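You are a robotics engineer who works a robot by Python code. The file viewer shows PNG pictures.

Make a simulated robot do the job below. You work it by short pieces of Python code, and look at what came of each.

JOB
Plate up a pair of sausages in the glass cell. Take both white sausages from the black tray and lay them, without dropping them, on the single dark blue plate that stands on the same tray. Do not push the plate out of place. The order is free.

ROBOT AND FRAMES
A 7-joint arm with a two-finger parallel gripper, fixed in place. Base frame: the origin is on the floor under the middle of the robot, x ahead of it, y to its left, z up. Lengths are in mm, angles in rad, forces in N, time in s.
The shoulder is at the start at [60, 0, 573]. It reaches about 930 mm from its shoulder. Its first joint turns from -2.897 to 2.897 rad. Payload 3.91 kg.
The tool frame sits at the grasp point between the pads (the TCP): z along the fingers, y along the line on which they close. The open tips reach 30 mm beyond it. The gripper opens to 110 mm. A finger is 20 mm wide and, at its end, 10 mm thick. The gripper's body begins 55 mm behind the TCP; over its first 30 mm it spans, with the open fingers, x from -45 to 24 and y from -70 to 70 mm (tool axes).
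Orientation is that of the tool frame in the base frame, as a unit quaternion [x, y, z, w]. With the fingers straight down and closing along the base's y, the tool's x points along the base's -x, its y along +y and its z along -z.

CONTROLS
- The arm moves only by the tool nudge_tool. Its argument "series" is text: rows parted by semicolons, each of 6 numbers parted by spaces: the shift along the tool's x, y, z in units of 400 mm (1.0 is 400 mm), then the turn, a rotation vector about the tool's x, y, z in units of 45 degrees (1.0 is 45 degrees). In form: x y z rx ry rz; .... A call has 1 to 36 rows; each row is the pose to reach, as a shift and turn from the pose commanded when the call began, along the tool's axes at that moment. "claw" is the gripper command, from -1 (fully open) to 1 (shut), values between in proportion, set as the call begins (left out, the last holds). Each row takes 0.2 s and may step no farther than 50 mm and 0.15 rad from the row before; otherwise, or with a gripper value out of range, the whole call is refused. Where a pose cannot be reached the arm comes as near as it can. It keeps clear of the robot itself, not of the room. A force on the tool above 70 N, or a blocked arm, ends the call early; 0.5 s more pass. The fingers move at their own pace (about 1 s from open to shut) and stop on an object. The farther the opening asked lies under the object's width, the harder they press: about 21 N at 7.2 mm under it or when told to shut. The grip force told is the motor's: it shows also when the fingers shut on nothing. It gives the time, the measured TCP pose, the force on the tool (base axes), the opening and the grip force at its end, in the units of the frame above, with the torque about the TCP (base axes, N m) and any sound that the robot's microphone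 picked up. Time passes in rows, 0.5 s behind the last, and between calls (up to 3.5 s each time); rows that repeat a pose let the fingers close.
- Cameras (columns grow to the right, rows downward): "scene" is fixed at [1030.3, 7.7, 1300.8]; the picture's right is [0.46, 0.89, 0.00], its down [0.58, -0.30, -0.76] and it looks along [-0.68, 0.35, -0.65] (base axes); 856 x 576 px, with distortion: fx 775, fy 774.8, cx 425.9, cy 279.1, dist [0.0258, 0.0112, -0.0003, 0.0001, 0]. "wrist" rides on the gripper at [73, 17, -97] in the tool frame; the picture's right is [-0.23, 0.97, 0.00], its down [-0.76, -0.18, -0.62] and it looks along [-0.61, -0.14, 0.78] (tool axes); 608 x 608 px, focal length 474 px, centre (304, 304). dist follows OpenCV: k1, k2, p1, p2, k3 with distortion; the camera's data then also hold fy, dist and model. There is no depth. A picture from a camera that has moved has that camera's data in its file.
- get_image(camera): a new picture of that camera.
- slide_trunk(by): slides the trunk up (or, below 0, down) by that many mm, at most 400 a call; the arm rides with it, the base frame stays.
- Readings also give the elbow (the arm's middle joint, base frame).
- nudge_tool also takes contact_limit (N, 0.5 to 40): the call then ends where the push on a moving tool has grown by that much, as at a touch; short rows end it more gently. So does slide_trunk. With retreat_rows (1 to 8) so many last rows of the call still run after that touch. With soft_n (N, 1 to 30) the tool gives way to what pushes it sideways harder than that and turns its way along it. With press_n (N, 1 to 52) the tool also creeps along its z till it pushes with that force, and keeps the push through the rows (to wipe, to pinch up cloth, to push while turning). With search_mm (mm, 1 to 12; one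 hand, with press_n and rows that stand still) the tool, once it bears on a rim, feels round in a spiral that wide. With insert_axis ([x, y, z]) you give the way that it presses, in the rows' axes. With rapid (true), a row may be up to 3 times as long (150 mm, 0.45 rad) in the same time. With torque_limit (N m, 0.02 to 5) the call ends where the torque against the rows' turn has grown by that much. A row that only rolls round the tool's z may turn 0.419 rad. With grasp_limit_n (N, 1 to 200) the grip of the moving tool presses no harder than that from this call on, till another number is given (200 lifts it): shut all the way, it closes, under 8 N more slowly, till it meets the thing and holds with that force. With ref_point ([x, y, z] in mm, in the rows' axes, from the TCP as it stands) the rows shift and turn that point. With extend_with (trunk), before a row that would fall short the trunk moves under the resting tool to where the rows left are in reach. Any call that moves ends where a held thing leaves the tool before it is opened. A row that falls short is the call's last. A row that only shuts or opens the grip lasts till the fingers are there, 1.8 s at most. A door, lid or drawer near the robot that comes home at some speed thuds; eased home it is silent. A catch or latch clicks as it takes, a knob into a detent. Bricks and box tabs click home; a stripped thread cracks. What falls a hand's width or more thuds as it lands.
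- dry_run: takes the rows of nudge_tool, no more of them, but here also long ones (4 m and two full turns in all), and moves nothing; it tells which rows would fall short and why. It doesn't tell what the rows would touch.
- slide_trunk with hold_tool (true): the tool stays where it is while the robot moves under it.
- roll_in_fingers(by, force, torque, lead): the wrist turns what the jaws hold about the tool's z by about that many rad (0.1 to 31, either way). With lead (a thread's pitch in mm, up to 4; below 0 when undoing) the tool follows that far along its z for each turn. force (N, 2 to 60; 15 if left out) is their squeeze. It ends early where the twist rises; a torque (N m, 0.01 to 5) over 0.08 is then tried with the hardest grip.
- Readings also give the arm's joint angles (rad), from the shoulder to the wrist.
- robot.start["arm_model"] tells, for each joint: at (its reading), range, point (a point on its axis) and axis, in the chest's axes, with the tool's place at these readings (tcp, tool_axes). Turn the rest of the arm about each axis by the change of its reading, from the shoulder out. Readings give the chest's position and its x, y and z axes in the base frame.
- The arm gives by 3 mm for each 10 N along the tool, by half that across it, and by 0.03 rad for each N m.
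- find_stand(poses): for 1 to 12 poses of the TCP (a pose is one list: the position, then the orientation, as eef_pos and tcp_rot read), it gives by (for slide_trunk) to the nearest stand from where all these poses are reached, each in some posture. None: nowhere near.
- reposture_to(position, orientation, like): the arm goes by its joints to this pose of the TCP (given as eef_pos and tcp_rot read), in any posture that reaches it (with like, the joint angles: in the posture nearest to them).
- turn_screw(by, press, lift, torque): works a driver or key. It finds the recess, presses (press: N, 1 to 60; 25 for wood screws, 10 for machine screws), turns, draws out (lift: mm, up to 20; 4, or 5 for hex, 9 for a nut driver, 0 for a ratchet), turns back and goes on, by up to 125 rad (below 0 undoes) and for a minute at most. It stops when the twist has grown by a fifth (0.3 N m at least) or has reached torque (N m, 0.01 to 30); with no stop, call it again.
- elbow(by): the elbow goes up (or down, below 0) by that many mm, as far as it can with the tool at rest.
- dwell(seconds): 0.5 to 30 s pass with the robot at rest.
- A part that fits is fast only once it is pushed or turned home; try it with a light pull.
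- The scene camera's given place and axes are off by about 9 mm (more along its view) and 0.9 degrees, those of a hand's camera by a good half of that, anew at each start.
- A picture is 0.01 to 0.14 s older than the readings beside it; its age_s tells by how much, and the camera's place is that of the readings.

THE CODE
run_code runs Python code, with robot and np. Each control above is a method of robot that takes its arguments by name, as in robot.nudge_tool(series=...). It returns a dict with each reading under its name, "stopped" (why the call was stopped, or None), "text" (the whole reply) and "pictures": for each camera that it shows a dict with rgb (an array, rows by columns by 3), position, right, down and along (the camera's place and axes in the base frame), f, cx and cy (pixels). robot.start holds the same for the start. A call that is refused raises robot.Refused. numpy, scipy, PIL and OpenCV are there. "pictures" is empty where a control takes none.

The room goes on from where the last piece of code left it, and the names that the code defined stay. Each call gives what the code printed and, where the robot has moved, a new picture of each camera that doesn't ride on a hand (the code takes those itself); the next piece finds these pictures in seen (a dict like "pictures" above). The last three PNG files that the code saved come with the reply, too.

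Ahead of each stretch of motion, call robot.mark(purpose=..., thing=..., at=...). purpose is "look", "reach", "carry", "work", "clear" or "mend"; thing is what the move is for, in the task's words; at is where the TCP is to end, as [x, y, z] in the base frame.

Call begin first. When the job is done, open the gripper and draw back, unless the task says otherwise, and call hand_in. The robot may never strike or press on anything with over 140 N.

Request:
begin()

```text
The code runs in /workdir/runs/start0.
clock: 0.0
eef_pos: [411.5, -22.8, 845.7]
tcp_rot: [0.0, 1.0, -0.001, -0.001]
force: [0.3, -0.1, -1.1]
ft_torque: [-0.02, 0.0, 0.01]
width: 110.1
grasp_force: 0.1
joint angles: [0.0, -0.051, -0.061, 1.428, -0.003, 1.765, -0.063]
elbow: [80.2, -2.6, 949.2]
trunk travel left (down, up): [-128.0, 62.0]
chest position: [0.4, 0.8, 572.0]
chest axes: [[1.0, 0.0004, -0.001], [-0.0004, 1.0, -0.001], [0.001, 0.001, 1.0]]
at 0 s; pictures: scene
```

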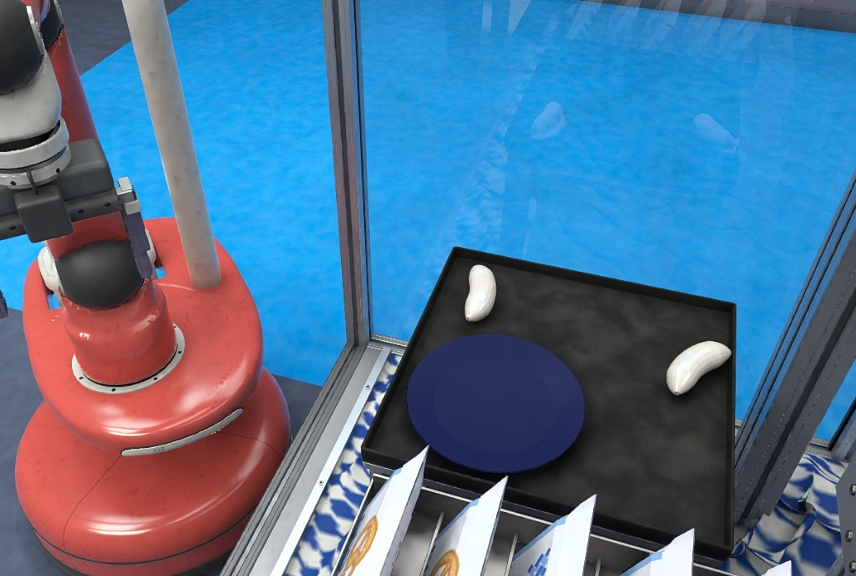

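```python
from PIL import Image
print(robot.start.keys())
print(robot.start['text'])
print(robot.start['arm_model'])
s=robot.get_image(camera='scene'); w=robot.get_image(camera='wrist')
print(s['text']); print(w['text'])
S=s['pictures']['scene']; W=w['pictures']['wrist']
print({k:v for k,v in S.items() if k!='rgb'})
print({k:v for k,v in W.items() if k!='rgb'})
Image.fromarray(S['rgb']).resize((1712,1152),Image.LANCZOS).save('s0.png')
Image.fromarray(W['rgb']).save('w0.png')
```

```text
dict_keys(['stopped', 'text', 'clock', 'eef_pos', 'tcp_rot', 'force', 'ft_torque', 'width', 'grasp_force', 'joint angles', 'elbow', 'trunk travel left (down, up)', 'chest position', 'chest axes', 'pictures', 'arm_model'])
clock: 0.0
eef_pos: [411.5, -22.8, 845.7]
tcp_rot: [0.0, 1.0, -0.001, -0.001]
force: [0.3, -0.1, -1.1]
ft_torque: [-0.02, 0.0, 0.01]
width: 110.1
grasp_force: 0.1
joint angles: [0.0, -0.051, -0.061, 1.428, -0.003, 1.765, -0.063]
elbow: [80.2, -2.6, 949.2]
trunk travel left (down, up): [-128.0, 62.0]
chest position: [0.4, 0.8, 572.0]
chest axes: [[1.0, 0.0004, -0.001], [-0.0004, 1.0, -0.001], [0.001, 0.001, 1.0]]
{'at': [0.0007, -0.05096, -0.06126, 1.42855, -0.00332, 1.764, -0.06283], 'range': [[-2.86234, 2.86234], [-1.46608, 2.05949], [-2.56563, 2.56563], [0.03491, 2.56563], [-2.86234, 2.86234], [-2.00713, 2.00713], [-3.00197, 3.00197]], 'point': [[59.6, -0.4, -167.2], [59.4, -0.6, 0.3], [53.6, -0.7, 112.4], [77.9, -3.3, 376.1], [178.9, -9.8, 434.8], [409.0, -24.2, 480.1], [409.1, -24.2, 410.1]], 'axis': [[0.001, 0.001, -1.0], [0.0008, 1.0, 0.001], [-0.0519, -0.001, 0.9986], [0.0619, 0.9981, 0.0042], [0.9793, -0.0615, 0.1928], [0.0625, 0.998, 0.001], [0.001, 0.0009, -1.0]], 'slides': [False, False, False, False, False, False, False], 'tcp': [409.2, -24.1, 275.1], 'tool_axes':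 [[-1.0, -0.0003, -0.001], [-0.0003, 1.0, 0.0009], [0.001, 0.0009, -1.0]]}
taken
taken
{'position': array([1030.3,    7.7, 1300.8]), 'right': array([0.4614, 0.8872, 0.    ]), 'down': array([ 0.5756, -0.2993, -0.761 ]), 'along': array([-0.6751,  0.3511, -0.6488]), 'f': 775.0, 'cx': 425.9, 'cy': 279.1, 'fy': 774.8, 'dist': array([ 0.0258,  0.0112, -0.0003,  0.0001,  0.    ]), 'model': 'radial', 'age_s': 0.089}
{'position': array([338.8,  -5.5, 944.9]), 'right': array([ 0.2257,  0.9742, -0.0022]), 'down': array([ 0.7628, -0.1754,  0.6223]), 'along': array([ 0.6059, -0.1422, -0.7827]), 'f': 474.1, 'cx': 304.0, 'cy': 304.0, 'age_s': 0.052}
at 0 s; pictures: s0.png, w0.png
```

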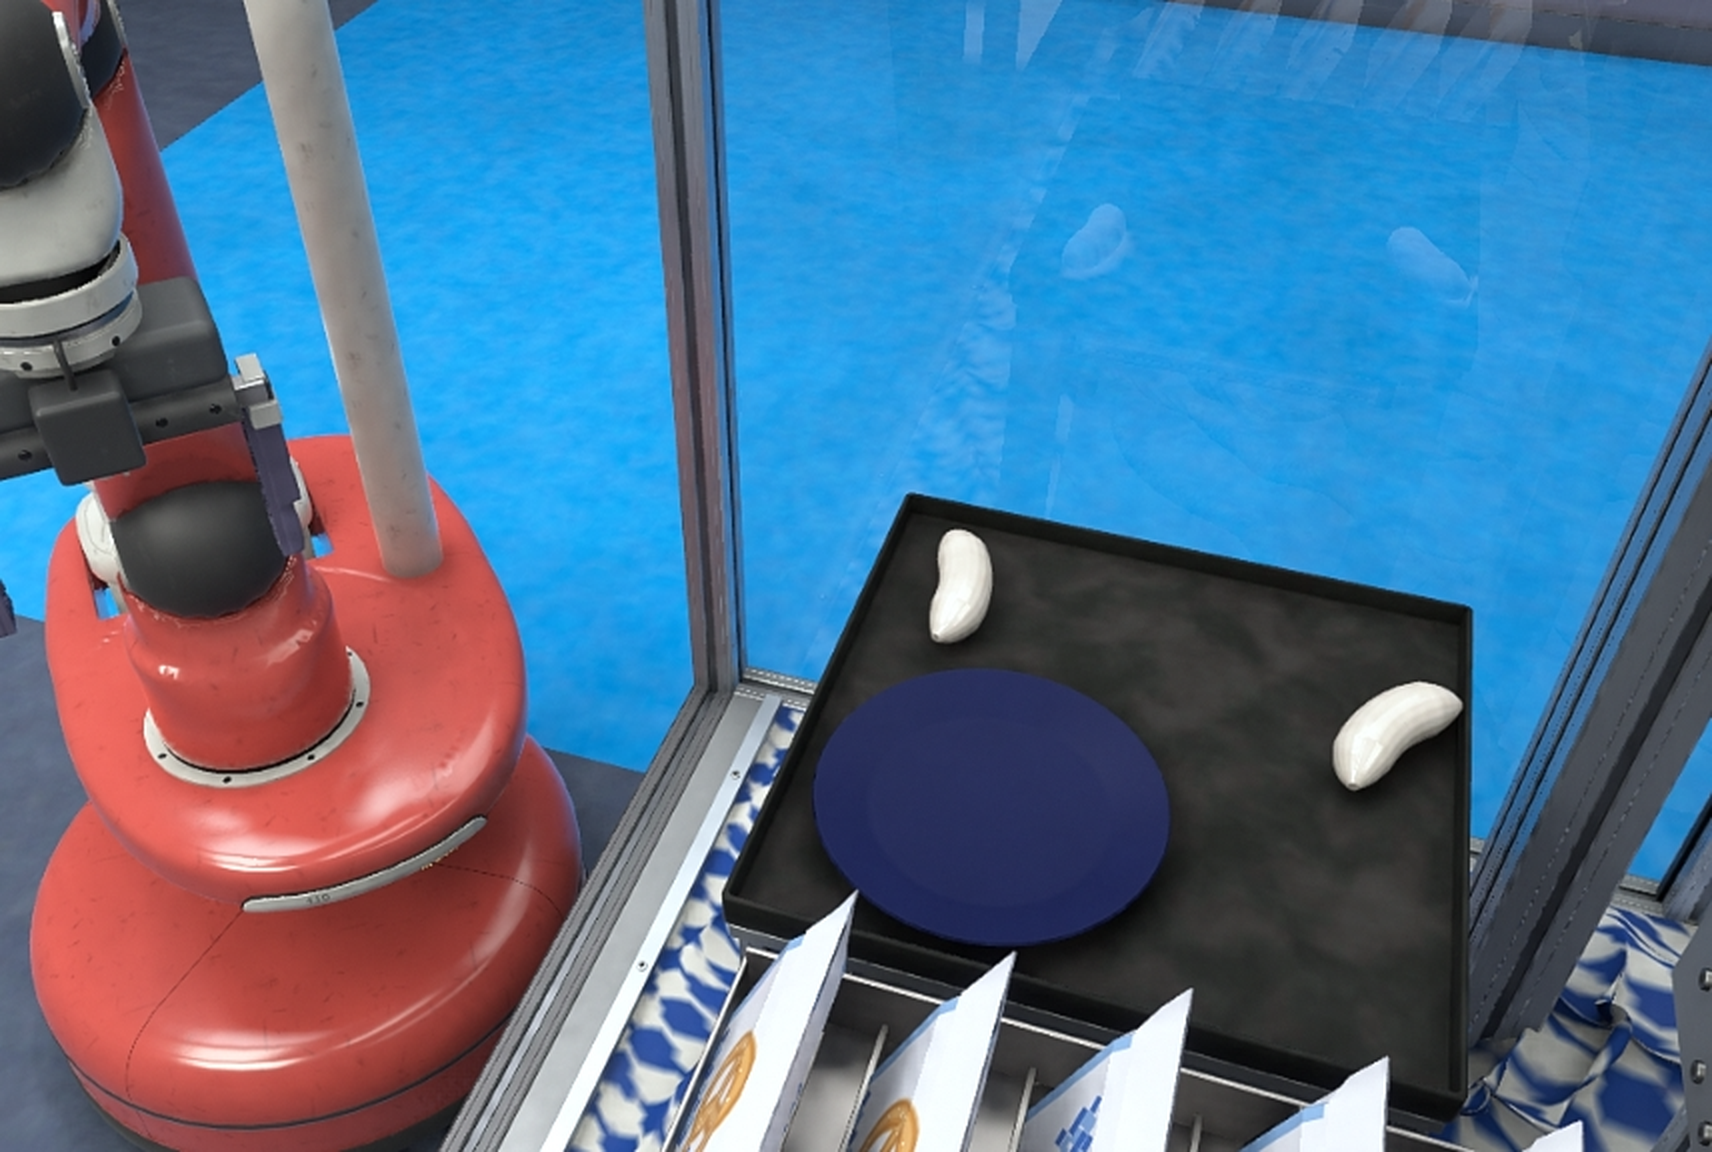

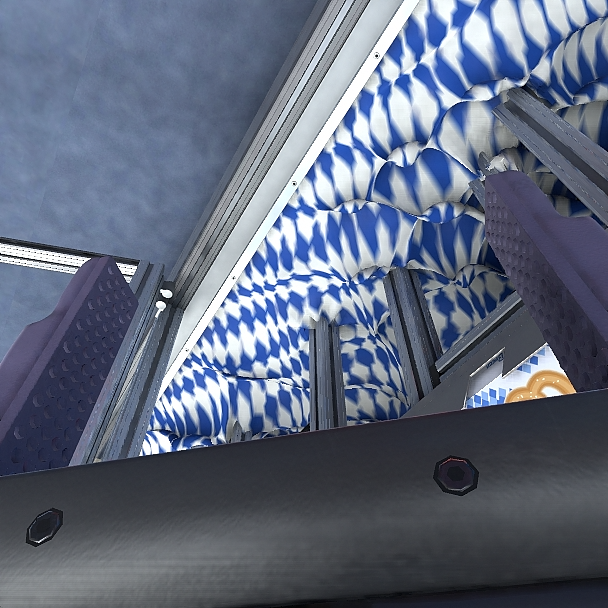

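```python
import cv2
from scipy.spatial.transform import Rotation as Rot
np.set_printoptions(precision=3,suppress=True)
def ray(C,u,v):
    K=np.array([[C['f'],0,C['cx']],[0,C.get('fy',C['f']),C['cy']],[0,0,1.]])
    d=C.get('dist',None)
    p=cv2.undistortPoints(np.array([[[u,v]]],float),K,None if d is None else np.array(d,float))[0,0]
    r=p[0]*np.array(C['right'])+p[1]*np.array(C['down'])+np.array(C['along'])
    return r/np.linalg.norm(r)
def onz(C,u,v,z):
    r=ray(C,u,v);o=np.array(C['position']);return o+r*(z-o[2])/r[2]
def proj(C,P):
    d=np.array(P,float)-C['position']
    x=d@C['right']/(d@C['along']);y=d@C['down']/(d@C['along'])
    k=C.get('dist',np.zeros(5));r2=x*x+y*y;f=1+k[0]*r2+k[1]*r2*r2
    return np.array([C['f']*x*f+C['cx'],C.get('fy',C['f'])*y*f+C['cy']])
def tri(obs):
    A=np.zeros((3,3));b=np.zeros(3)
    for C,u,v in obs:
        r=ray(C,u,v);M=np.eye(3)-np.outer(r,r);A+=M;b+=M@C['position']
    P=np.linalg.solve(A,b)
    return P,[np.round(proj(C,P)-[u,v],1) for C,u,v in obs]
pts={'t1':(454,247),'t2':(736,303),'t3':(733,550),'t4':(362,447),'pl':(495,403),'plL':(407,398),'plR':(584,408),'sA':(482,292),'sB':(695,365),'bag1':(428,446),'bag2':(507,476),'bag3':(596,494),'bag4':(694,528),'bag5':(791,561)}
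for z in (500,600,700,800):
    print(z,{k:onz(S,*p,z).round().tolist() for k,p in pts.items()})
for sp in [(368,387),(321,483)]:
    for wp in [(377,56),(295,183),(234,278)]:
        print(sp,wp,tri([(S,*sp),(W,*wp)]))
Image.fromarray(W['rgb']).resize((1216,1216),Image.LANCZOS).save('w0.png')
```

```text
500 {'t1': [145.0, 521.0, 500.0], 't2': [466.0, 836.0, 500.0], 't3': [772.0, 531.0, 500.0], 't4': [451.0, 218.0, 500.0], 'pl': [467.0, 405.0, 500.0], 'plL': [405.0, 304.0, 500.0], 'plR': [529.0, 506.0, 500.0], 'sA': [265.0, 504.0, 500.0], 'sB': [537.0, 691.0, 500.0], 'bag1': [488.0, 293.0, 500.0], 'bag2': [573.0, 358.0, 500.0], 'bag3': [644.0, 439.0, 500.0], 'bag4': [732.0, 511.0, 500.0], 'bag5': [811.0, 578.0, 500.0]}
600 {'t1': [256.0, 457.0, 600.0], 't2': [537.0, 733.0, 600.0], 't3': [805.0, 465.0, 600.0], 't4': [523.0, 191.0, 600.0], 'pl': [537.0, 355.0, 600.0], 'plL': [483.0, 267.0, 600.0], 'plR': [591.0, 443.0, 600.0], 'sA': [361.0, 442.0, 600.0], 'sB': [598.0, 605.0, 600.0], 'bag1': [556.0, 257.0, 600.0], 'bag2': [630.0, 314.0, 600.0], 'bag3': [692.0, 385.0, 600.0], 'bag4': [769.0, 448.0, 600.0], 'bag5': [839.0, 507.0, 600.0]}
700 {'t1': [366.0, 393.0, 700.0], 't2': [607.0, 629.0, 700.0], 't3': [837.0, 400.0, 700.0], 't4': [596.0, 165.0, 700.0], 'pl': [608.0, 306.0, 700.0], 'plL': [561.0, 230.0, 700.0], 'plR': [654.0, 381.0, 700.0], 'sA': [456.0, 380.0, 700.0], 'sB': [660.0, 520.0, 700.0], 'bag1': [624.0, 221.0, 700.0], 'bag2': [687.0, 270.0, 700.0], 'bag3': [740.0, 331.0, 700.0], 'bag4': [806.0, 385.0, 700.0], 'bag5': [866.0, 435.0, 700.0]}
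800 {'t1': [477.0, 329.0, 800.0], 't2': [677.0, 526.0, 800.0], 't3': [869.0, 335.0, 800.0], 't4': [668.0, 139.0, 800.0], 'pl': [678.0, 256.0, 800.0], 'plL': [639.0, 193.0, 800.0], 'plR': [717.0, 319.0, 800.0], 'sA': [552.0, 318.0, 800.0], 'sB': [722.0, 435.0, 800.0], 'bag1': [691.0, 186.0, 800.0], 'bag2': [744.0, 227.0, 800.0], 'bag3': [788.0, 277.0, 800.0], 'bag4': [844.0, 322.0, 800.0], 'bag5': [893.0, 364.0, 800.0]}
(368, 387) (377, 56) (array([438.412, 127.081, 603.879]), [array([-87.3,  25.8]), array([161.3,   2.8])])
(368, 387) (295, 183) (array([488.71 ,  82.256, 697.989]), [array([-124.4,   15.8]), array([218.2,  25.5])])
(368, 387) (234, 278) (array([514.119,  58.947, 755.584]), [array([-150. ,    2.6]), array([268.7,  34.9])])
(321, 483) (377, 56) (array([450.943,  97.655, 464.031]), [array([-46.1,  18.6]), array([67. , -7.8])])
(321, 483) (295, 183) (array([515.716,  43.202, 592.437]), [array([-90.6,  16.6]), array([120.1,   3.9])])
(321, 483) (234, 278) (array([549.814,  14.137, 675.006]), [array([-124.6,    6.1]), array([164.9,  11.3])])
at 0 s; pictures: w0.png
```

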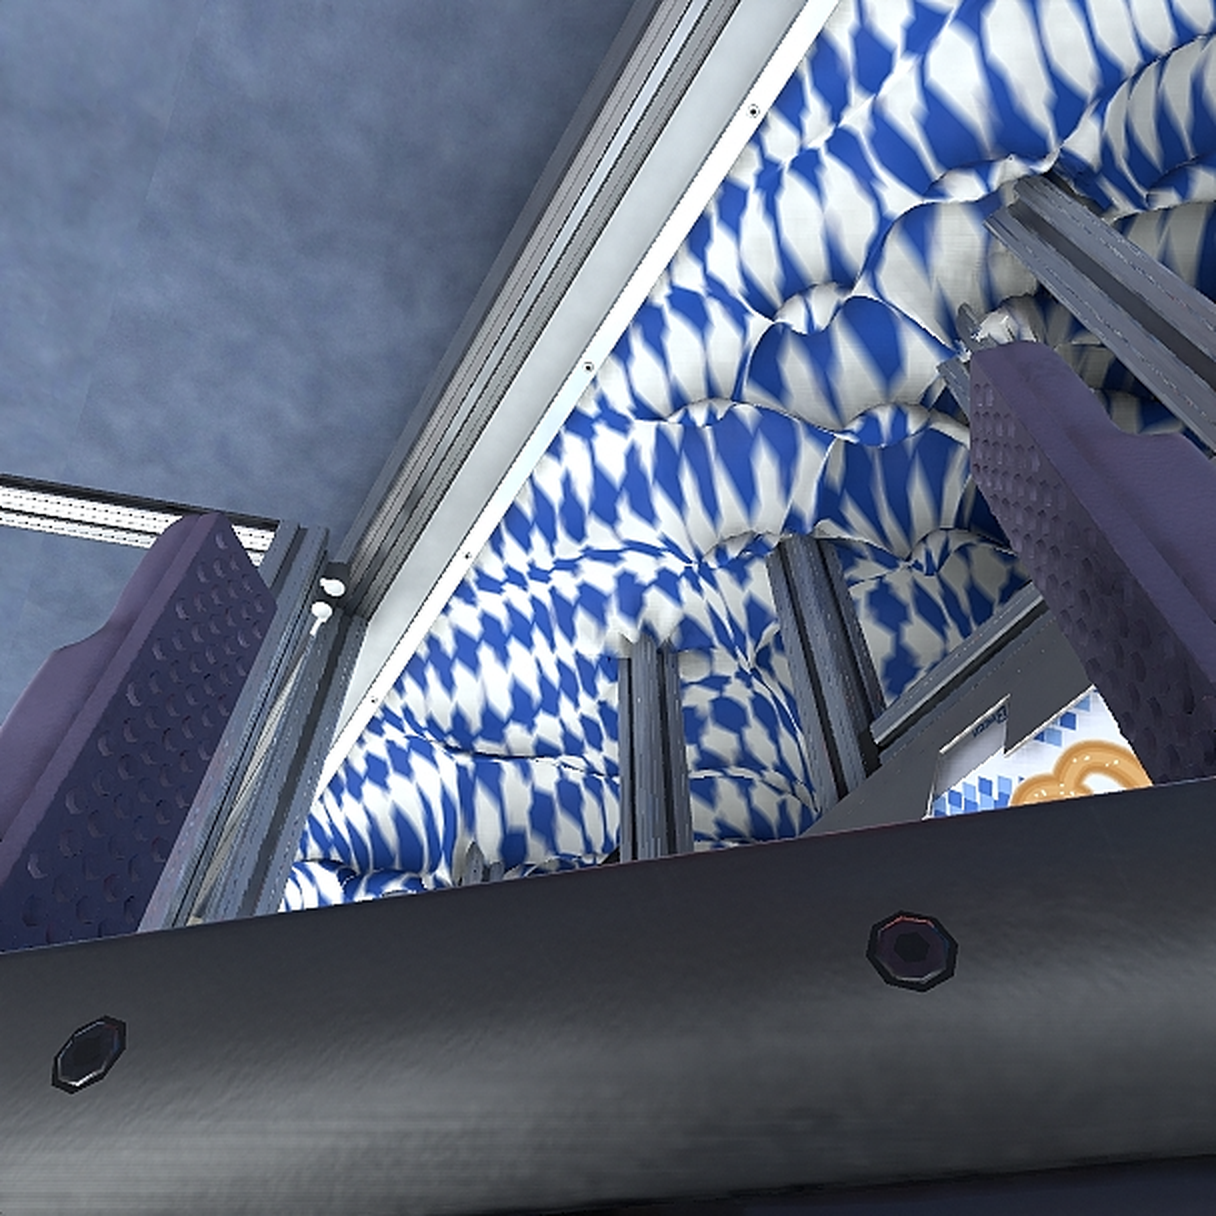

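```python
n1=np.cross(ray(S,368,387),ray(S,321,483)); n2=np.cross(ray(W,377,56),ray(W,187,350))
d=np.cross(n1,n2);d/=np.linalg.norm(d);print(d)
def onplane(C,u,v,n,p):
    r=ray(C,u,v);o=C['position'];return o+r*((np.array(p)-o)@n)/(r@n)
for p in [(368,387),(321,483)]: print(onplane(S,*p,n2,W['position']))
for p in [(377,56),(295,183),(234,278),(187,350)]: print(onplane(W,*p,n1,S['position']))
for z in (0,50,100,150,200):
    print(z,[onz(S,*p,z).round() for p in [(368,387),(321,483)]],[onz(W,*p,z).round() for p in [(377,56),(295,183),(234,278),(187,350)]])
im=Image.fromarray(S['rgb'])
im.crop((330,220,630,520)).resize((1200,1200),Image.LANCZOS).save('a.png')
im.crop((556,276,856,576)).resize((1200,1200),Image.LANCZOS).save('b.png')
a=S['rgb'][0:300,420:856].astype(float); a=np.clip((a[...,0]-0)*3,0,255).astype(np.uint8)
Image.fromarray(a).resize((1308,900),Image.LANCZOS).save('c.png')
```

```text
[ 0.709 -0.705 -0.001]
[200.234 328.409 305.506]
[342.664 186.759 305.383]
[478.222  51.942 305.266]
[615.249 -84.255 305.306]
[ 753.988 -221.737  306.169]
[ 892.281 -359.851  304.909]
0 [array([-55., 427.,   0.]), array([132., 242.,   0.])] [array([545.,  79.,   0.]), array([ 747., -122.,    0.]), array([ 953., -325.,    0.]), array([1156., -529.,   -0.])]
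50 [array([-13., 411.,  50.]), array([166., 233.,  50.])] [array([534.,  75.,  50.]), array([ 726., -116.,   50.]), array([ 921., -308.,   50.]), array([1113., -501.,   50.])]
100 [array([ 29., 395., 100.]), array([201., 224., 100.])] [array([523.,  70., 100.]), array([ 704., -110.,  100.]), array([ 888., -292.,  100.]), array([1069., -473.,  100.])]
150 [array([ 71., 379., 150.]), array([235., 215., 150.])] [array([512.,  66., 150.]), array([ 682., -103.,  150.]), array([ 856., -275.,  150.]), array([1026., -446.,  150.])]
200 [array([112., 362., 200.]), array([270., 206., 200.])] [array([501.,  61., 200.]), array([661., -97., 200.]), array([ 823., -258.,  200.]), array([ 983., -418.,  200.])]
at 0 s; pictures: a.png, b.png, c.png
```

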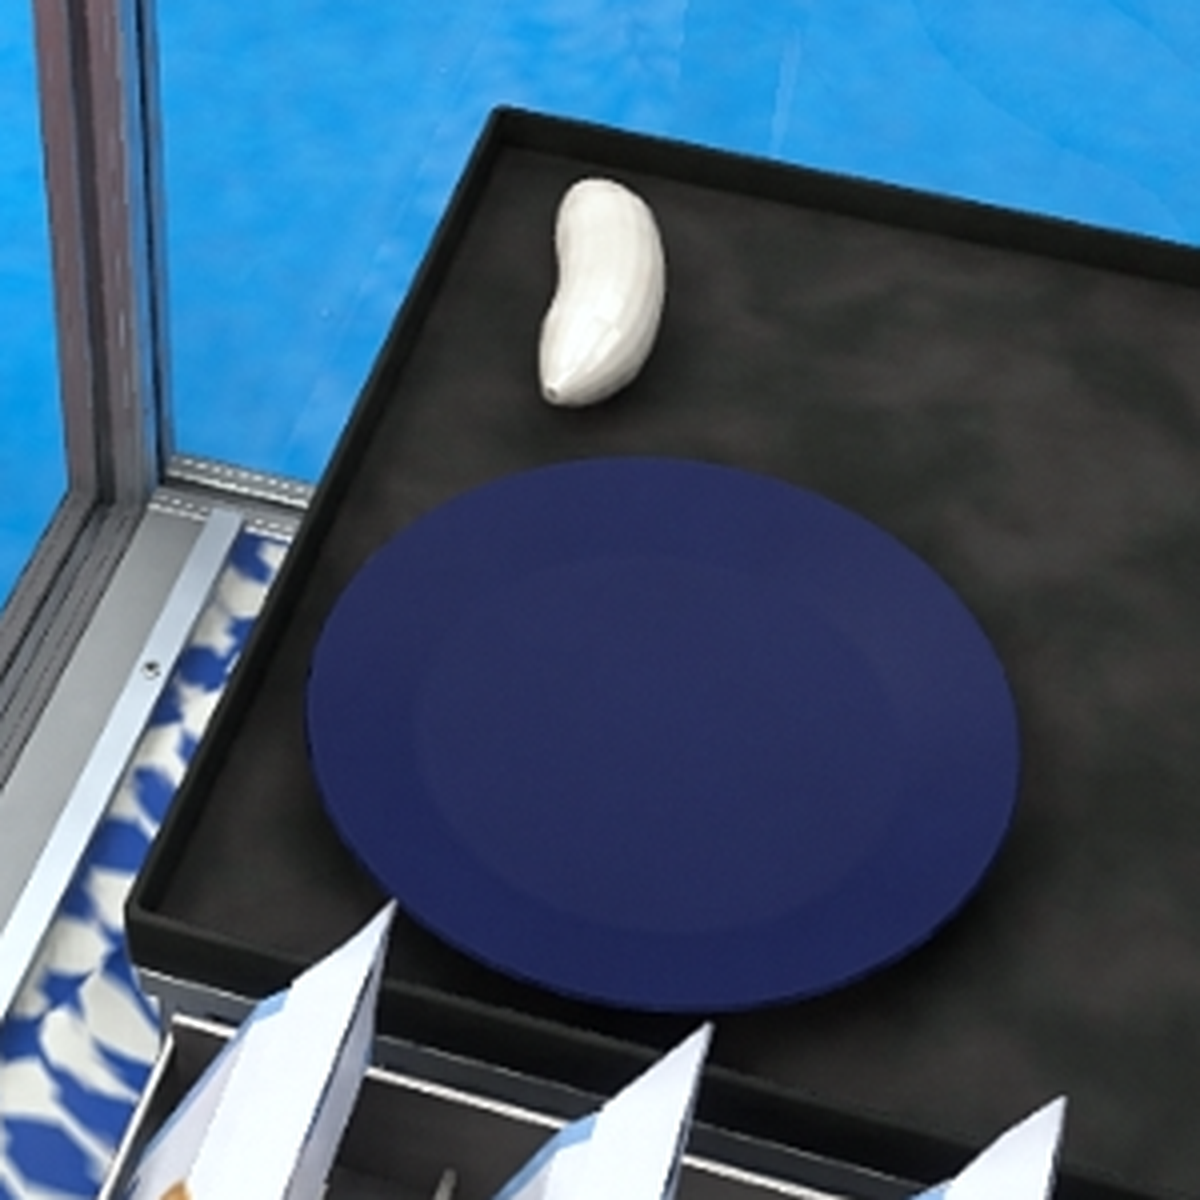

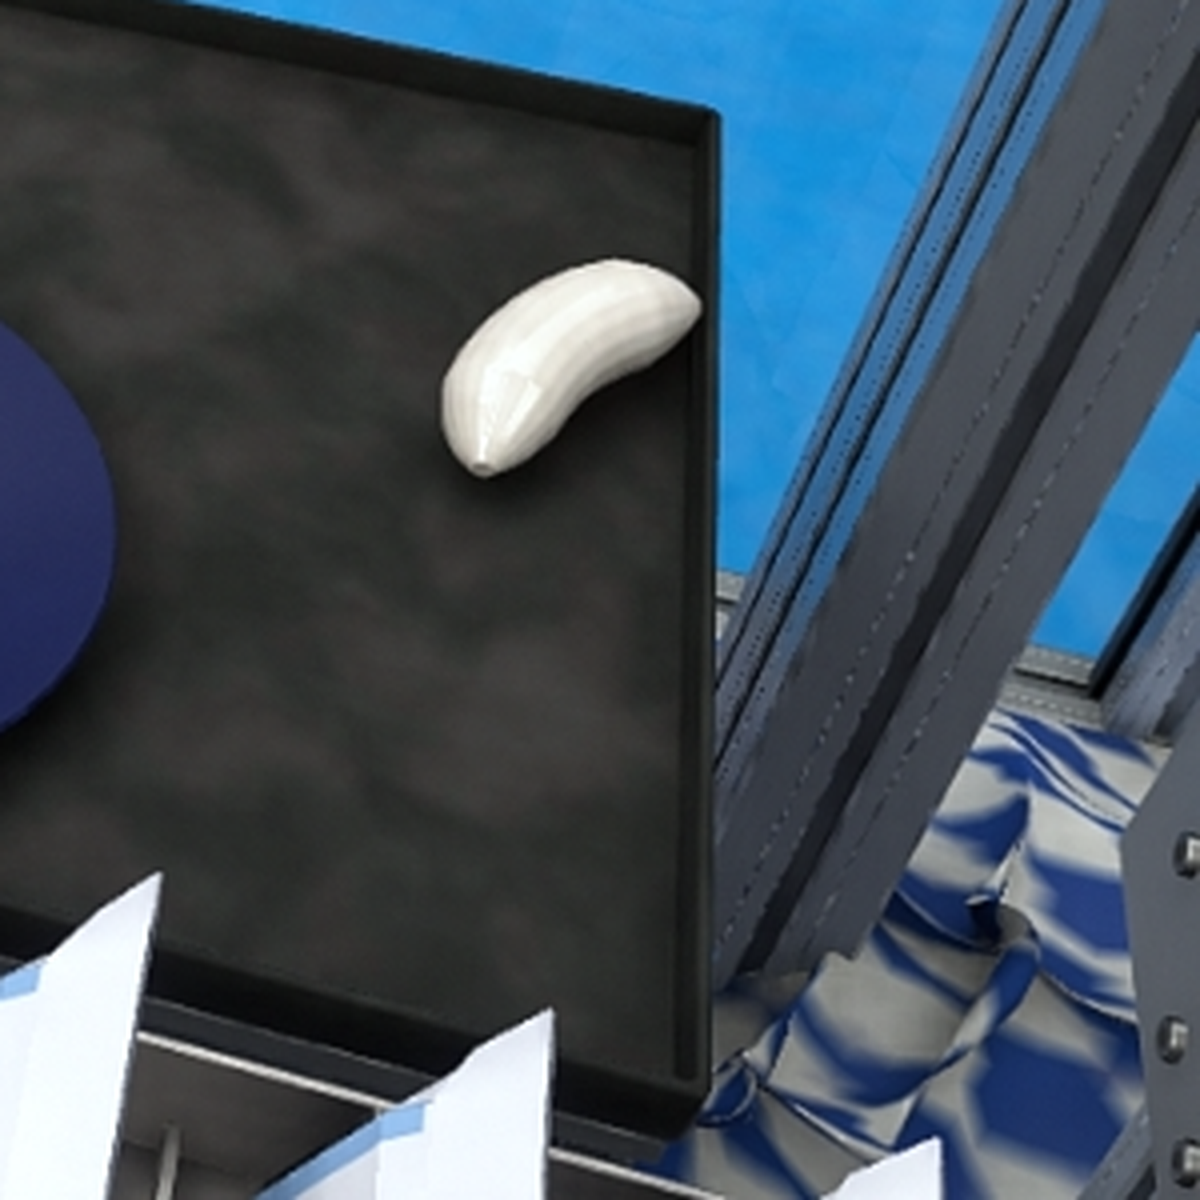

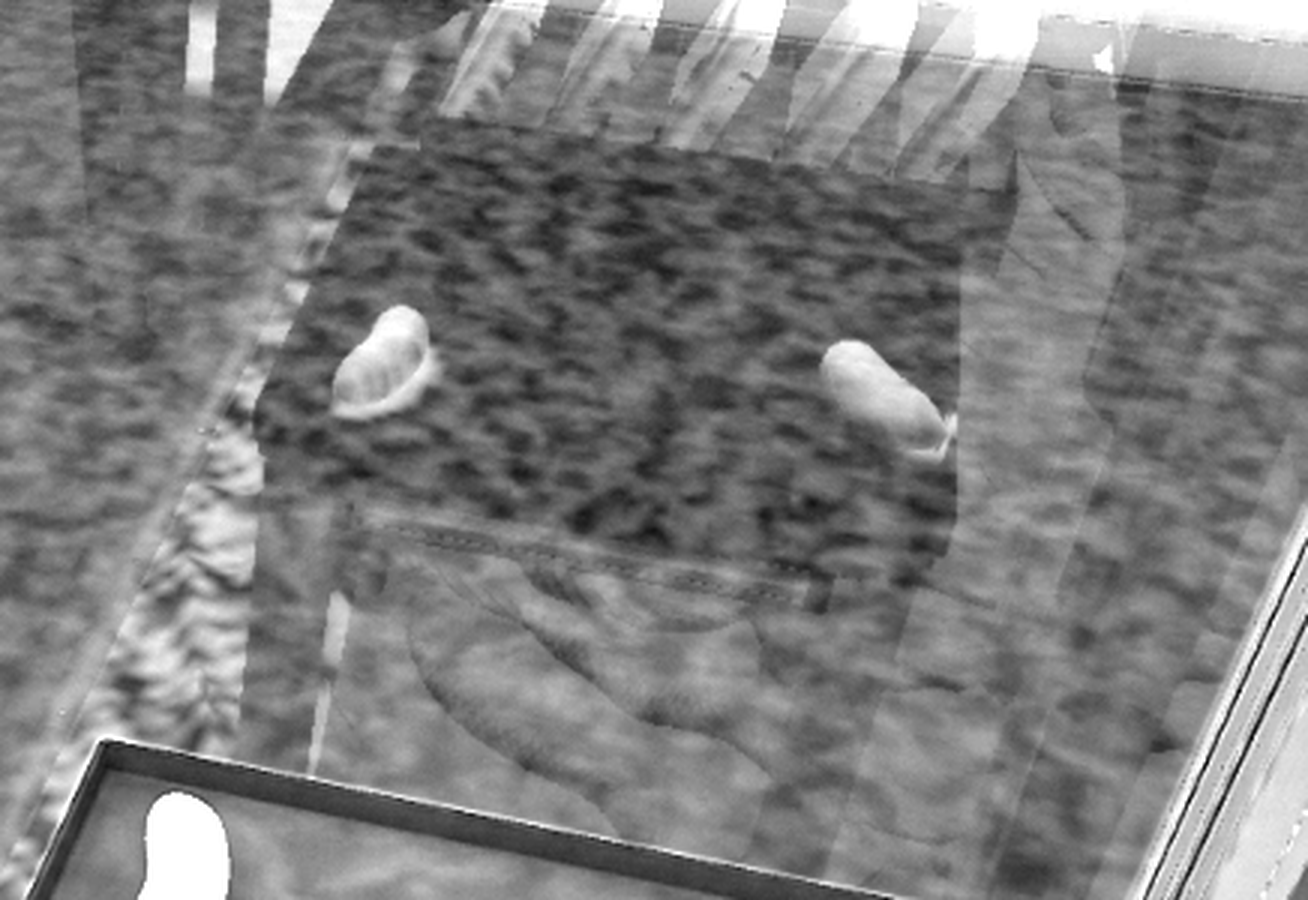

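```python
eu=np.array([.7051,.7091,0]);ev=np.array([-.7091,.7051,0])
def uv(P): return np.array([P@eu,P@ev,P[2]]).round()
for z in (305,325,345):
    print(z,[uv(onz(S,*p,z)) for p in [(373,334),(407,341),(828,441),(736,418),(347,344),(367,346),(386,348)]])
def mirror(C,v0):
    M=np.eye(3)-2*np.outer(ev,ev);D=dict(C)
    D['position']=M@C['position']+2*v0*ev
    for k in('right','down','along'):D[k]=M@C[k]
    return D
for v0 in (150,170,190,210):
    Sm=mirror(S,v0)
    for a,b in [((482,292),(420+383/3,362/3)),((696,365),(420+884/3,395/3)),((731,353),(420+945/3,447/3))]:
        P,e=tri([(S,*a),(Sm,*b)]);print(v0,P.round(),uv(P),e)
```

```text
305 [array([337., 213., 305.]), array([402., 214., 305.]), array([1107.,  203.,  305.]), array([970., 207., 305.]), array([302., 175., 305.]), array([338., 181., 305.]), array([372., 186., 305.])]
325 [array([345., 194., 325.]), array([409., 196., 325.]), array([1100.,  184.,  325.]), array([965., 188., 325.]), array([310., 157., 325.]), array([346., 163., 325.]), array([379., 168., 325.])]
345 [array([353., 175., 345.]), array([416., 177., 345.]), array([1092.,  165.,  345.]), array([960., 170., 345.]), array([319., 139., 345.]), array([354., 145., 345.]), array([386., 150., 345.])]
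150 [460. 377. 705.] [592. -61. 705.] [array([-0.7, -0.2]), array([0.5, 0.3])]
150 [664. 520. 703.] [ 837. -104.  703.] [array([2.1, 0.3]), array([-1.5,  0.1])]
150 [663. 568. 698.] [870. -70. 698.] [array([-0.2,  0.1]), array([0.1, 0.1])]
170 [447. 385. 691.] [588. -45. 691.] [array([-0.7, -0.2]), array([0.5, 0.3])]
170 [655. 532. 690.] [839. -90. 690.] [array([2.1, 0.3]), array([-1.5,  0.1])]
170 [654. 580. 684.] [873. -55. 684.] [array([-0.2,  0.1]), array([0.1, 0.1])]
190 [434. 394. 678.] [585. -30. 678.] [array([-0.7, -0.2]), array([0.5, 0.3])]
190 [647. 543. 676.] [841. -75. 676.] [array([2.1, 0.3]), array([-1.5,  0.1])]
190 [646. 593. 671.] [876. -40. 671.] [array([-0.2,  0.1]), array([0.1, 0.1])]
210 [421. 402. 664.] [582. -15. 664.] [array([-0.7, -0.2]), array([0.5, 0.3])]
210 [638. 555. 662.] [844. -61. 662.] [array([2.1, 0.3]), array([-1.5,  0.1])]
210 [638. 606. 657.] [879. -25. 657.] [array([-0.2,  0.1]), array([0.1, 0.1])]
at 0 s; pictures: none, as the robot has not moved
```

```python
def projN(C,P):
    d=np.asarray(P,float)-C['position']
    z=d@C['along'];x=d@C['right']/z;y=d@C['down']/z
    k=C.get('dist',np.zeros(5));r2=x*x+y*y;f=1+k[0]*r2+k[1]*r2*r2
    return np.stack([C['f']*x*f+C['cx'],C.get('fy',C['f'])*y*f+C['cy']],-1)
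def topview(C,z,x0,x1,y0,y1,s=2,g=50):
    X,Y=np.meshgrid(np.arange(x0,x1,1/s),np.arange(y1,y0,-1/s))
    p=projN(C,np.stack([X,Y,np.full_like(X,z)],-1)).astype(np.float32)
    im=cv2.remap(np.ascontiguousarray(C['rgb']),p[...,0],p[...,1],cv2.INTER_CUBIC)
    for x in range(int(np.ceil(x0/g)*g),x1,g):
        cv2.line(im,(int((x-x0)*s),0),(int((x-x0)*s),im.shape[0]),(0,160,0),1);cv2.putText(im,str(x),(int((x-x0)*s)+2,14),0,.45,(255,255,0),1)
    for y in range(int(np.ceil(y0/g)*g),y1,g):
        cv2.line(im,(0,int((y1-y)*s)),(im.shape[1],int((y1-y)*s)),(0,160,0),1);cv2.putText(im,str(y),(2,int((y1-y)*s)-2),0,.45,(255,255,0),1)
    return im
Image.fromarray(topview(S,677,300,880,120,700)).save('a.png')
def Rtool(a,pitch=0,roll=0):
    a=np.radians(a);x=np.array([np.cos(a),np.sin(a),0]);z=np.array([0,0,-1.]);R=np.stack([x,np.cross(z,x),z],1)
    return R@Rot.from_rotvec([np.radians(-roll),0,0]).as_matrix()@Rot.from_rotvec([0,np.radians(pitch),0]).as_matrix()
print(Rtool(90,45,10))
AM=robot.start['arm_model'];q0=np.array(AM['at']);lim=np.array(AM['range'])
def fk(q,chest):
    R=np.eye(3);t=np.zeros(3);P=[]
    for i in range(7):
        p=np.array(AM['point'][i]);ax=np.array(AM['axis'][i]);P.append(R@p+t+chest)
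        Ri=Rot.from_rotvec(ax/np.linalg.norm(ax)*(q[i]-q0[i])).as_matrix()
        t=t+R@(p-Ri@p);R=R@Ri
    return R@np.array(AM['tcp'])+t+chest,R@np.array(AM['tool_axes']).T,np.array(P)
for a,p,r in [(135,0,0)]:
    R=Rtool(a,p,r);print(robot.find_stand(poses=[[434,394,693]+Rot.from_matrix(R).as_quat().tolist()])['text'])
for a,p,r in [(100,0,0),(100,45,10),(100,40,20),(90,45,0),(90,45,10),(90,40,10),(90,35,15),(85,45,5),(80,45,0)]:
    R=Rtool(a,p,r);T=np.array([647,543,676])-15*R[:,2]
    print(a,p,r,np.linalg.norm(T-205*R[:,2]-[60,0,635]).round(),robot.find_stand(poses=[T.tolist()+Rot.from_matrix(R).as_quat().tolist()])['text'])
for z in (330,400,450):print(z,[uv(onz(S,*p,z)) for p in [(738,521),(770,515)]])
```

```text
[[-0.123  0.985  0.123]
 [ 0.707 -0.     0.707]
 [ 0.696  0.174 -0.696]]
by: 0.0
100 0 0 841.0 by: None
100 45 10 729.0 by: None
100 40 20 709.0 by: None
90 45 0 730.0 by: None
90 45 10 708.0 by: None
90 40 10 718.0 by: None
90 35 15 716.0 by: None
85 45 5 710.0 by: None
80 45 0 710.0 by: None
330 [array([967.,  -8., 330.]), array([1010.,   16.,  330.])]
400 [array([950., -60., 400.]), array([990., -38., 400.])]
450 [array([938., -97., 450.]), array([976., -76., 450.])]
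at 0 s; pictures: scene, a.png
```

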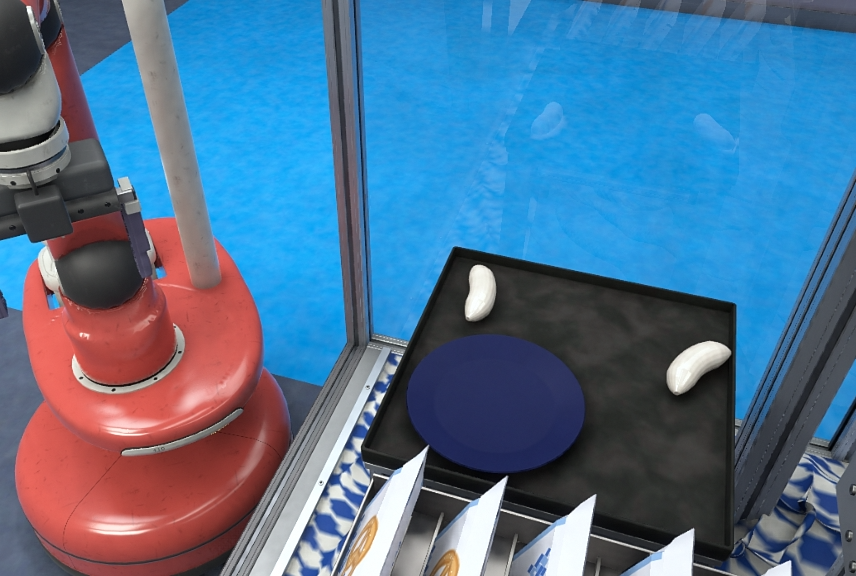

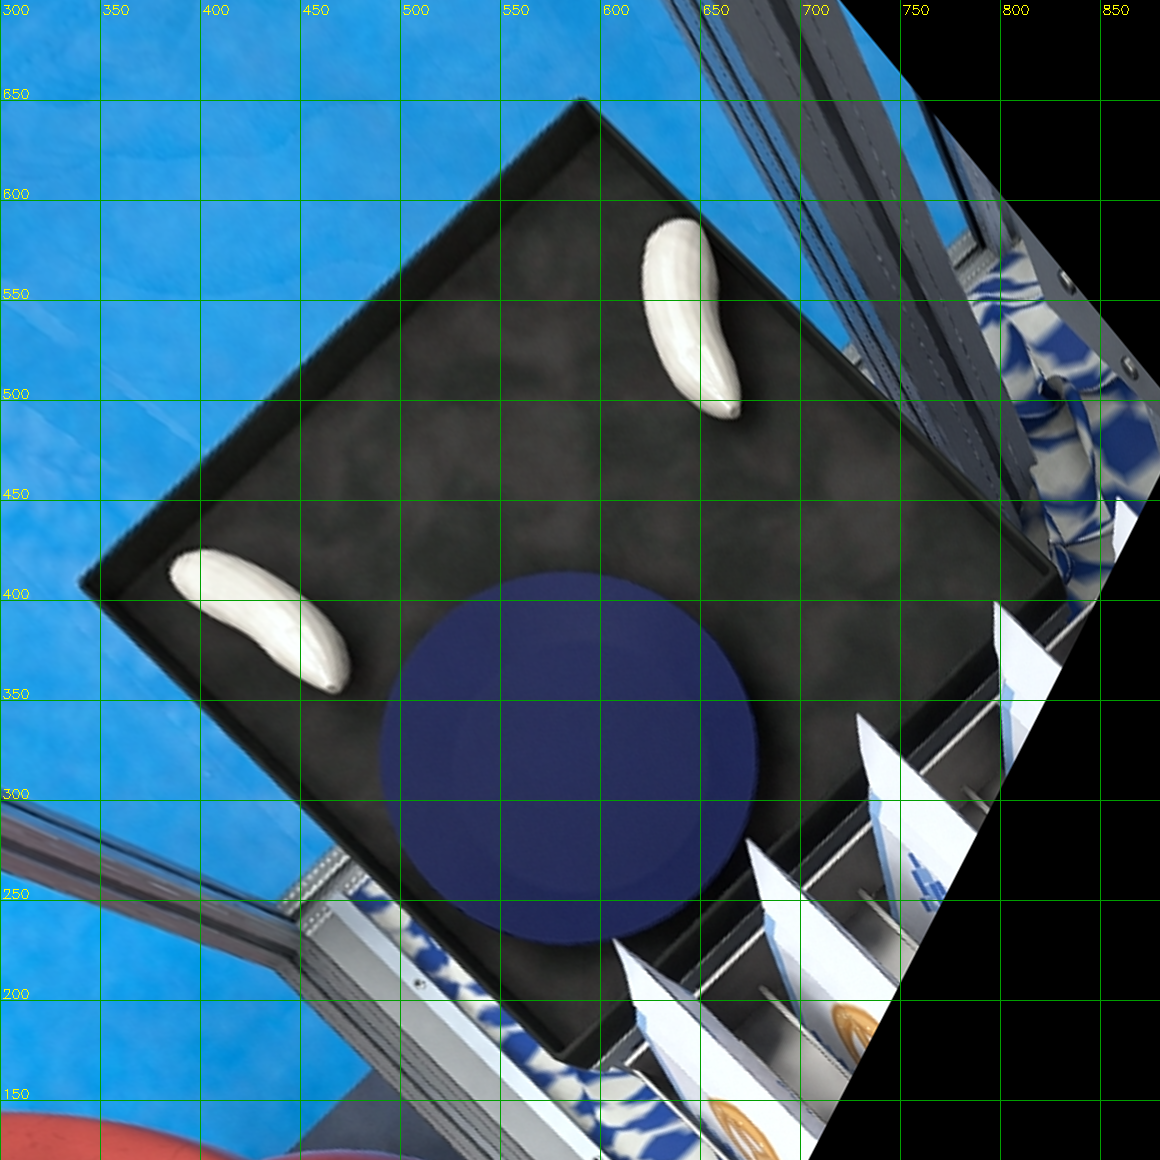

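```python
import time
def stand(T,R): return robot.find_stand(poses=[list(map(float,T))+Rot.from_matrix(R).as_quat().tolist()])['by']
t0=time.time()
for a,p,r in [(105,45,25),(105,45,35),(105,30,35),(105,0,40),(105,0,50),(105,60,30),(90,45,20),(90,55,10),(90,60,20),(80,50,10),(80,60,0),(70,50,0),(70,45,0),(223,-35,0),(223,-40,0),(223,-45,0),(270,-45,-10),(270,-45,-20),(133,0,35),(133,0,40),(133,0,45)]:
    R=Rtool(a,p,r);T=np.array([642,541,676])-15*R[:,2]
    print(a,p,r,np.linalg.norm(T-205*R[:,2]-[60,0,635]).round(),stand(T,R))
print(time.time()-t0)
```

```text
105 45 25 696.0 None
105 45 35 671.0 None
105 30 35 677.0 None
105 0 40 705.0 None
105 0 50 676.0 None
105 60 30 686.0 None
90 45 20 681.0 None
90 55 10 686.0 None
90 60 20 663.0 0.0
80 50 10 675.0 None
80 60 0 670.0 0.0
70 50 0 674.0 None
70 45 0 689.0 None
223 -35 0 704.0 None
223 -40 0 686.0 None
223 -45 0 669.0 None
270 -45 -10 703.0 None
270 -45 -20 681.0 None
133 0 35 704.0 None
133 0 40 686.0 None
133 0 45 669.0 None
2.471228837966919
at 0 s; pictures: scene
```

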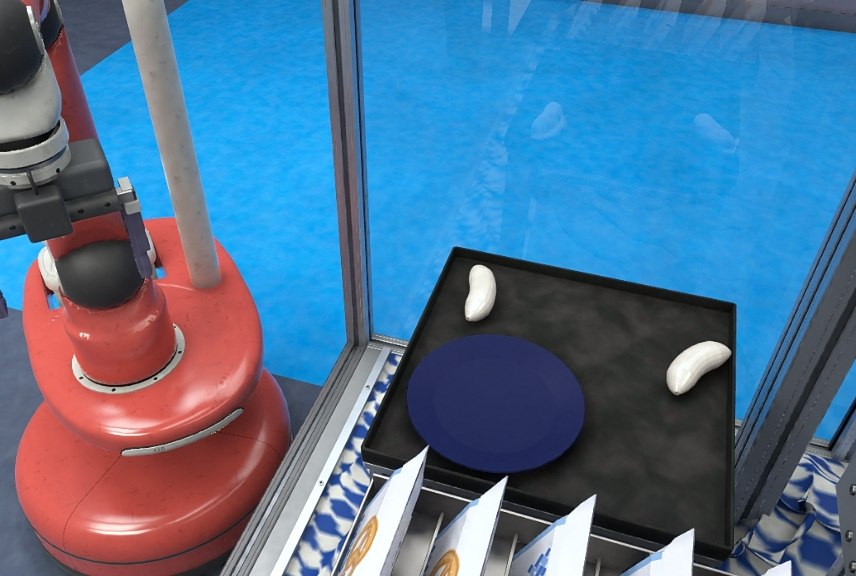

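```python
cmdP=np.array(robot.start['eef_pos'],float);cmdR=Rot.from_quat(robot.start['tcp_rot']).as_matrix()
def rows(poses,P0=None,R0=None):
    P0=cmdP if P0 is None else P0;R0=cmdR if R0 is None else R0
    out=[]
    for P,R in poses:
        d=R0.T@(np.array(P)-P0)/400;r=Rot.from_matrix(R0.T@R).as_rotvec()/(np.pi/4)
        out.append(' '.join('%.5f'%x for x in np.r_[d,r]))
    return '; '.join(out)
for a,p,r in [(105,0,0),(90,45,10),(90,45,20),(80,50,10),(90,60,20),(133,0,40)]:
    R=Rtool(a,p,r);T=np.array([642,541,676])-15*R[:,2]
    o=robot.dry_run(series=rows([([434,394,800],Rtool(140)),(T,R)]))
    print(a,p,r,np.linalg.norm(T-205*R[:,2]-[60,0,573]).round(),o['text'],'\n')
for x in range(560,760,20):
    R=Rtool(180);T=np.array([x,0,693.]);print(x,np.linalg.norm(T-205*R[:,2]-[60,0,573]).round(),np.linalg.norm(T-205*R[:,2]-[60,0,635]).round(),stand(T,R))
```

```text
105 0 0 858.0 would fall short: row 2 (row 2: joint 6 at its end (1 is at the shoulder); short by 214.0 mm and 0.471 rad; no clear posture reaches the last pose from here; with extend_with the robot looks for a place from which the rows are in reach) 

90 45 10 723.0 every row is in reach 

90 45 20 700.0 every row is in reach 

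80 50 10 694.0 every row is in reach 

90 60 20 680.0 every row is in reach 

133 0 40 707.0 every row is in reach 

560 596.0 565.0 0.0
580 613.0 583.0 0.0
600 630.0 601.0 0.0
620 647.0 619.0 0.0
640 665.0 637.0 0.0
660 682.0 655.0 0.0
680 700.0 673.0 None
700 718.0 692.0 None
720 736.0 710.0 None
740 754.0 729.0 None
at 0 s; pictures: scene
```

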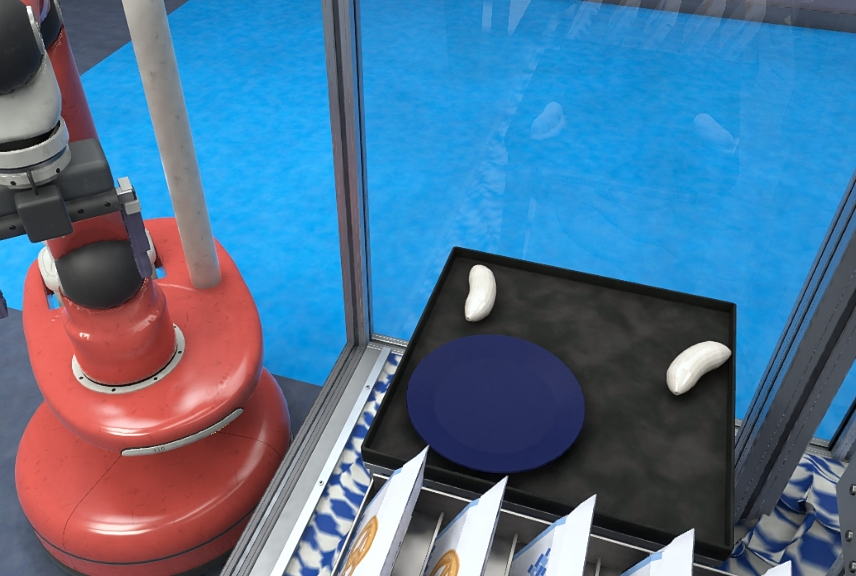

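```python
from scipy.spatial.transform import Slerp
from scipy.ndimage import gaussian_filter1d
def path(way,step=44,astep=0.135,blend=0.6,P0=None,R0=None,ramp=2.0):
    """way: list of (P,R); rounded corners, eased ends"""
    Ps=[cmdP if P0 is None else P0]+[np.array(p,float) for p,_ in way];Rs=[cmdR if R0 is None else R0]+[r for _,r in way]
    L=[max(np.linalg.norm(Ps[i+1]-Ps[i])/step,Rot.from_matrix(Rs[i].T@Rs[i+1]).magnitude()/astep,1e-3) for i in range(len(way))]
    s=np.r_[0,np.cumsum(L)];t=np.linspace(0,s[-1],1500)
    P=np.stack([np.interp(t,s,np.array(Ps)[:,k]) for k in range(3)],1)
    Q=Slerp(s,Rot.from_matrix(np.array(Rs)))(t).as_quat()
    for i in range(1,len(Q)):
        if Q[i]@Q[i-1]<0:Q[i]*=-1
    X=np.c_[P,Q]
    if len(way)>1:
        n=len(X)-1;Xp=np.r_[2*X[0]-X[:0:-1],X,2*X[-1]-X[-2::-1]]
        X=gaussian_filter1d(Xp,blend/(t[1]-t[0]),axis=0)[n:2*n+1]
    N=int(np.ceil(s[-1]+ramp));tt=np.linspace(0,N,N*50+1)
    v=np.sin(np.clip(np.minimum(tt,N-tt)/ramp,0,1)*np.pi/2)**2;c=np.cumsum(v);c=c/c[-1]*s[-1]
    out=[]
    for k in range(1,N+1):
        x=np.array([np.interp(c[k*50],t,X[:,j]) for j in range(7)])
        out.append((x[:3],Rot.from_quat(x[3:]).as_matrix()))
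    return out
def go(poses,**kw):
    global cmdP,cmdR,last
    last=robot.nudge_tool(series=rows(poses),**kw)
    if last['stopped']:
        cmdP=np.array(last['eef_pos'],float);cmdR=Rot.from_quat(last['tcp_rot']).as_matrix()
    else: cmdP,cmdR=np.array(poses[-1][0],float),poses[-1][1]
    print(last['text']);print('err',np.array(last['eef_pos'])-poses[-1][0],Rot.from_matrix(Rot.from_quat(last['tcp_rot']).as_matrix()@poses[-1][1].T).as_rotvec())
    return last
def snap(name,cam='wrist',sc=2):
    C=robot.get_image(camera=cam)['pictures'][cam];h,w=C['rgb'].shape[:2]
    Image.fromarray(C['rgb']).resize((w*sc,h*sc),Image.LANCZOS).save(name+'.png');return C
pp=path([([420,385,825],Rtool(146))])
d=robot.dry_run(series=rows(pp));print(len(pp),d['text'])
if 'every row' in d['text']:
    robot.mark(purpose='reach',thing='near white sausage',at=[434,394,694])
    go(pp)
    W1=snap('w1');r1=last;S1=robot.get_image(camera='scene')['pictures']['scene']
```

```text
12 every row is in reach
clock: 3.5
eef_pos: [417.1, 384.6, 828.0]
tcp_rot: [0.29, 0.957, 0.001, 0.001]
force: [-0.5, 0.2, 0.0]
ft_torque: [0.01, 0.02, -0.01]
width: 110.1
grasp_force: 0.1
joint angles: [-0.663, 0.483, 0.325, 0.78, -0.159, 1.887, 1.491]
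elbow: [215.3, 138.8, 889.2]
joints allow a turn about the tool's z of: [1.571, -4.712]
trunk travel left (down, up): [-128.0, 62.0]
chest position: [1.3, 2.0, 573.2]
chest axes: [[1.0, 0.0, -0.0017], [0.0, 1.0, -0.0031], [0.0017, 0.0031, 1.0]]
err [-2.9 -0.4  3. ] [ 0.001 -0.002  0.005]
at 4 s; pictures: scene, w1.png
```

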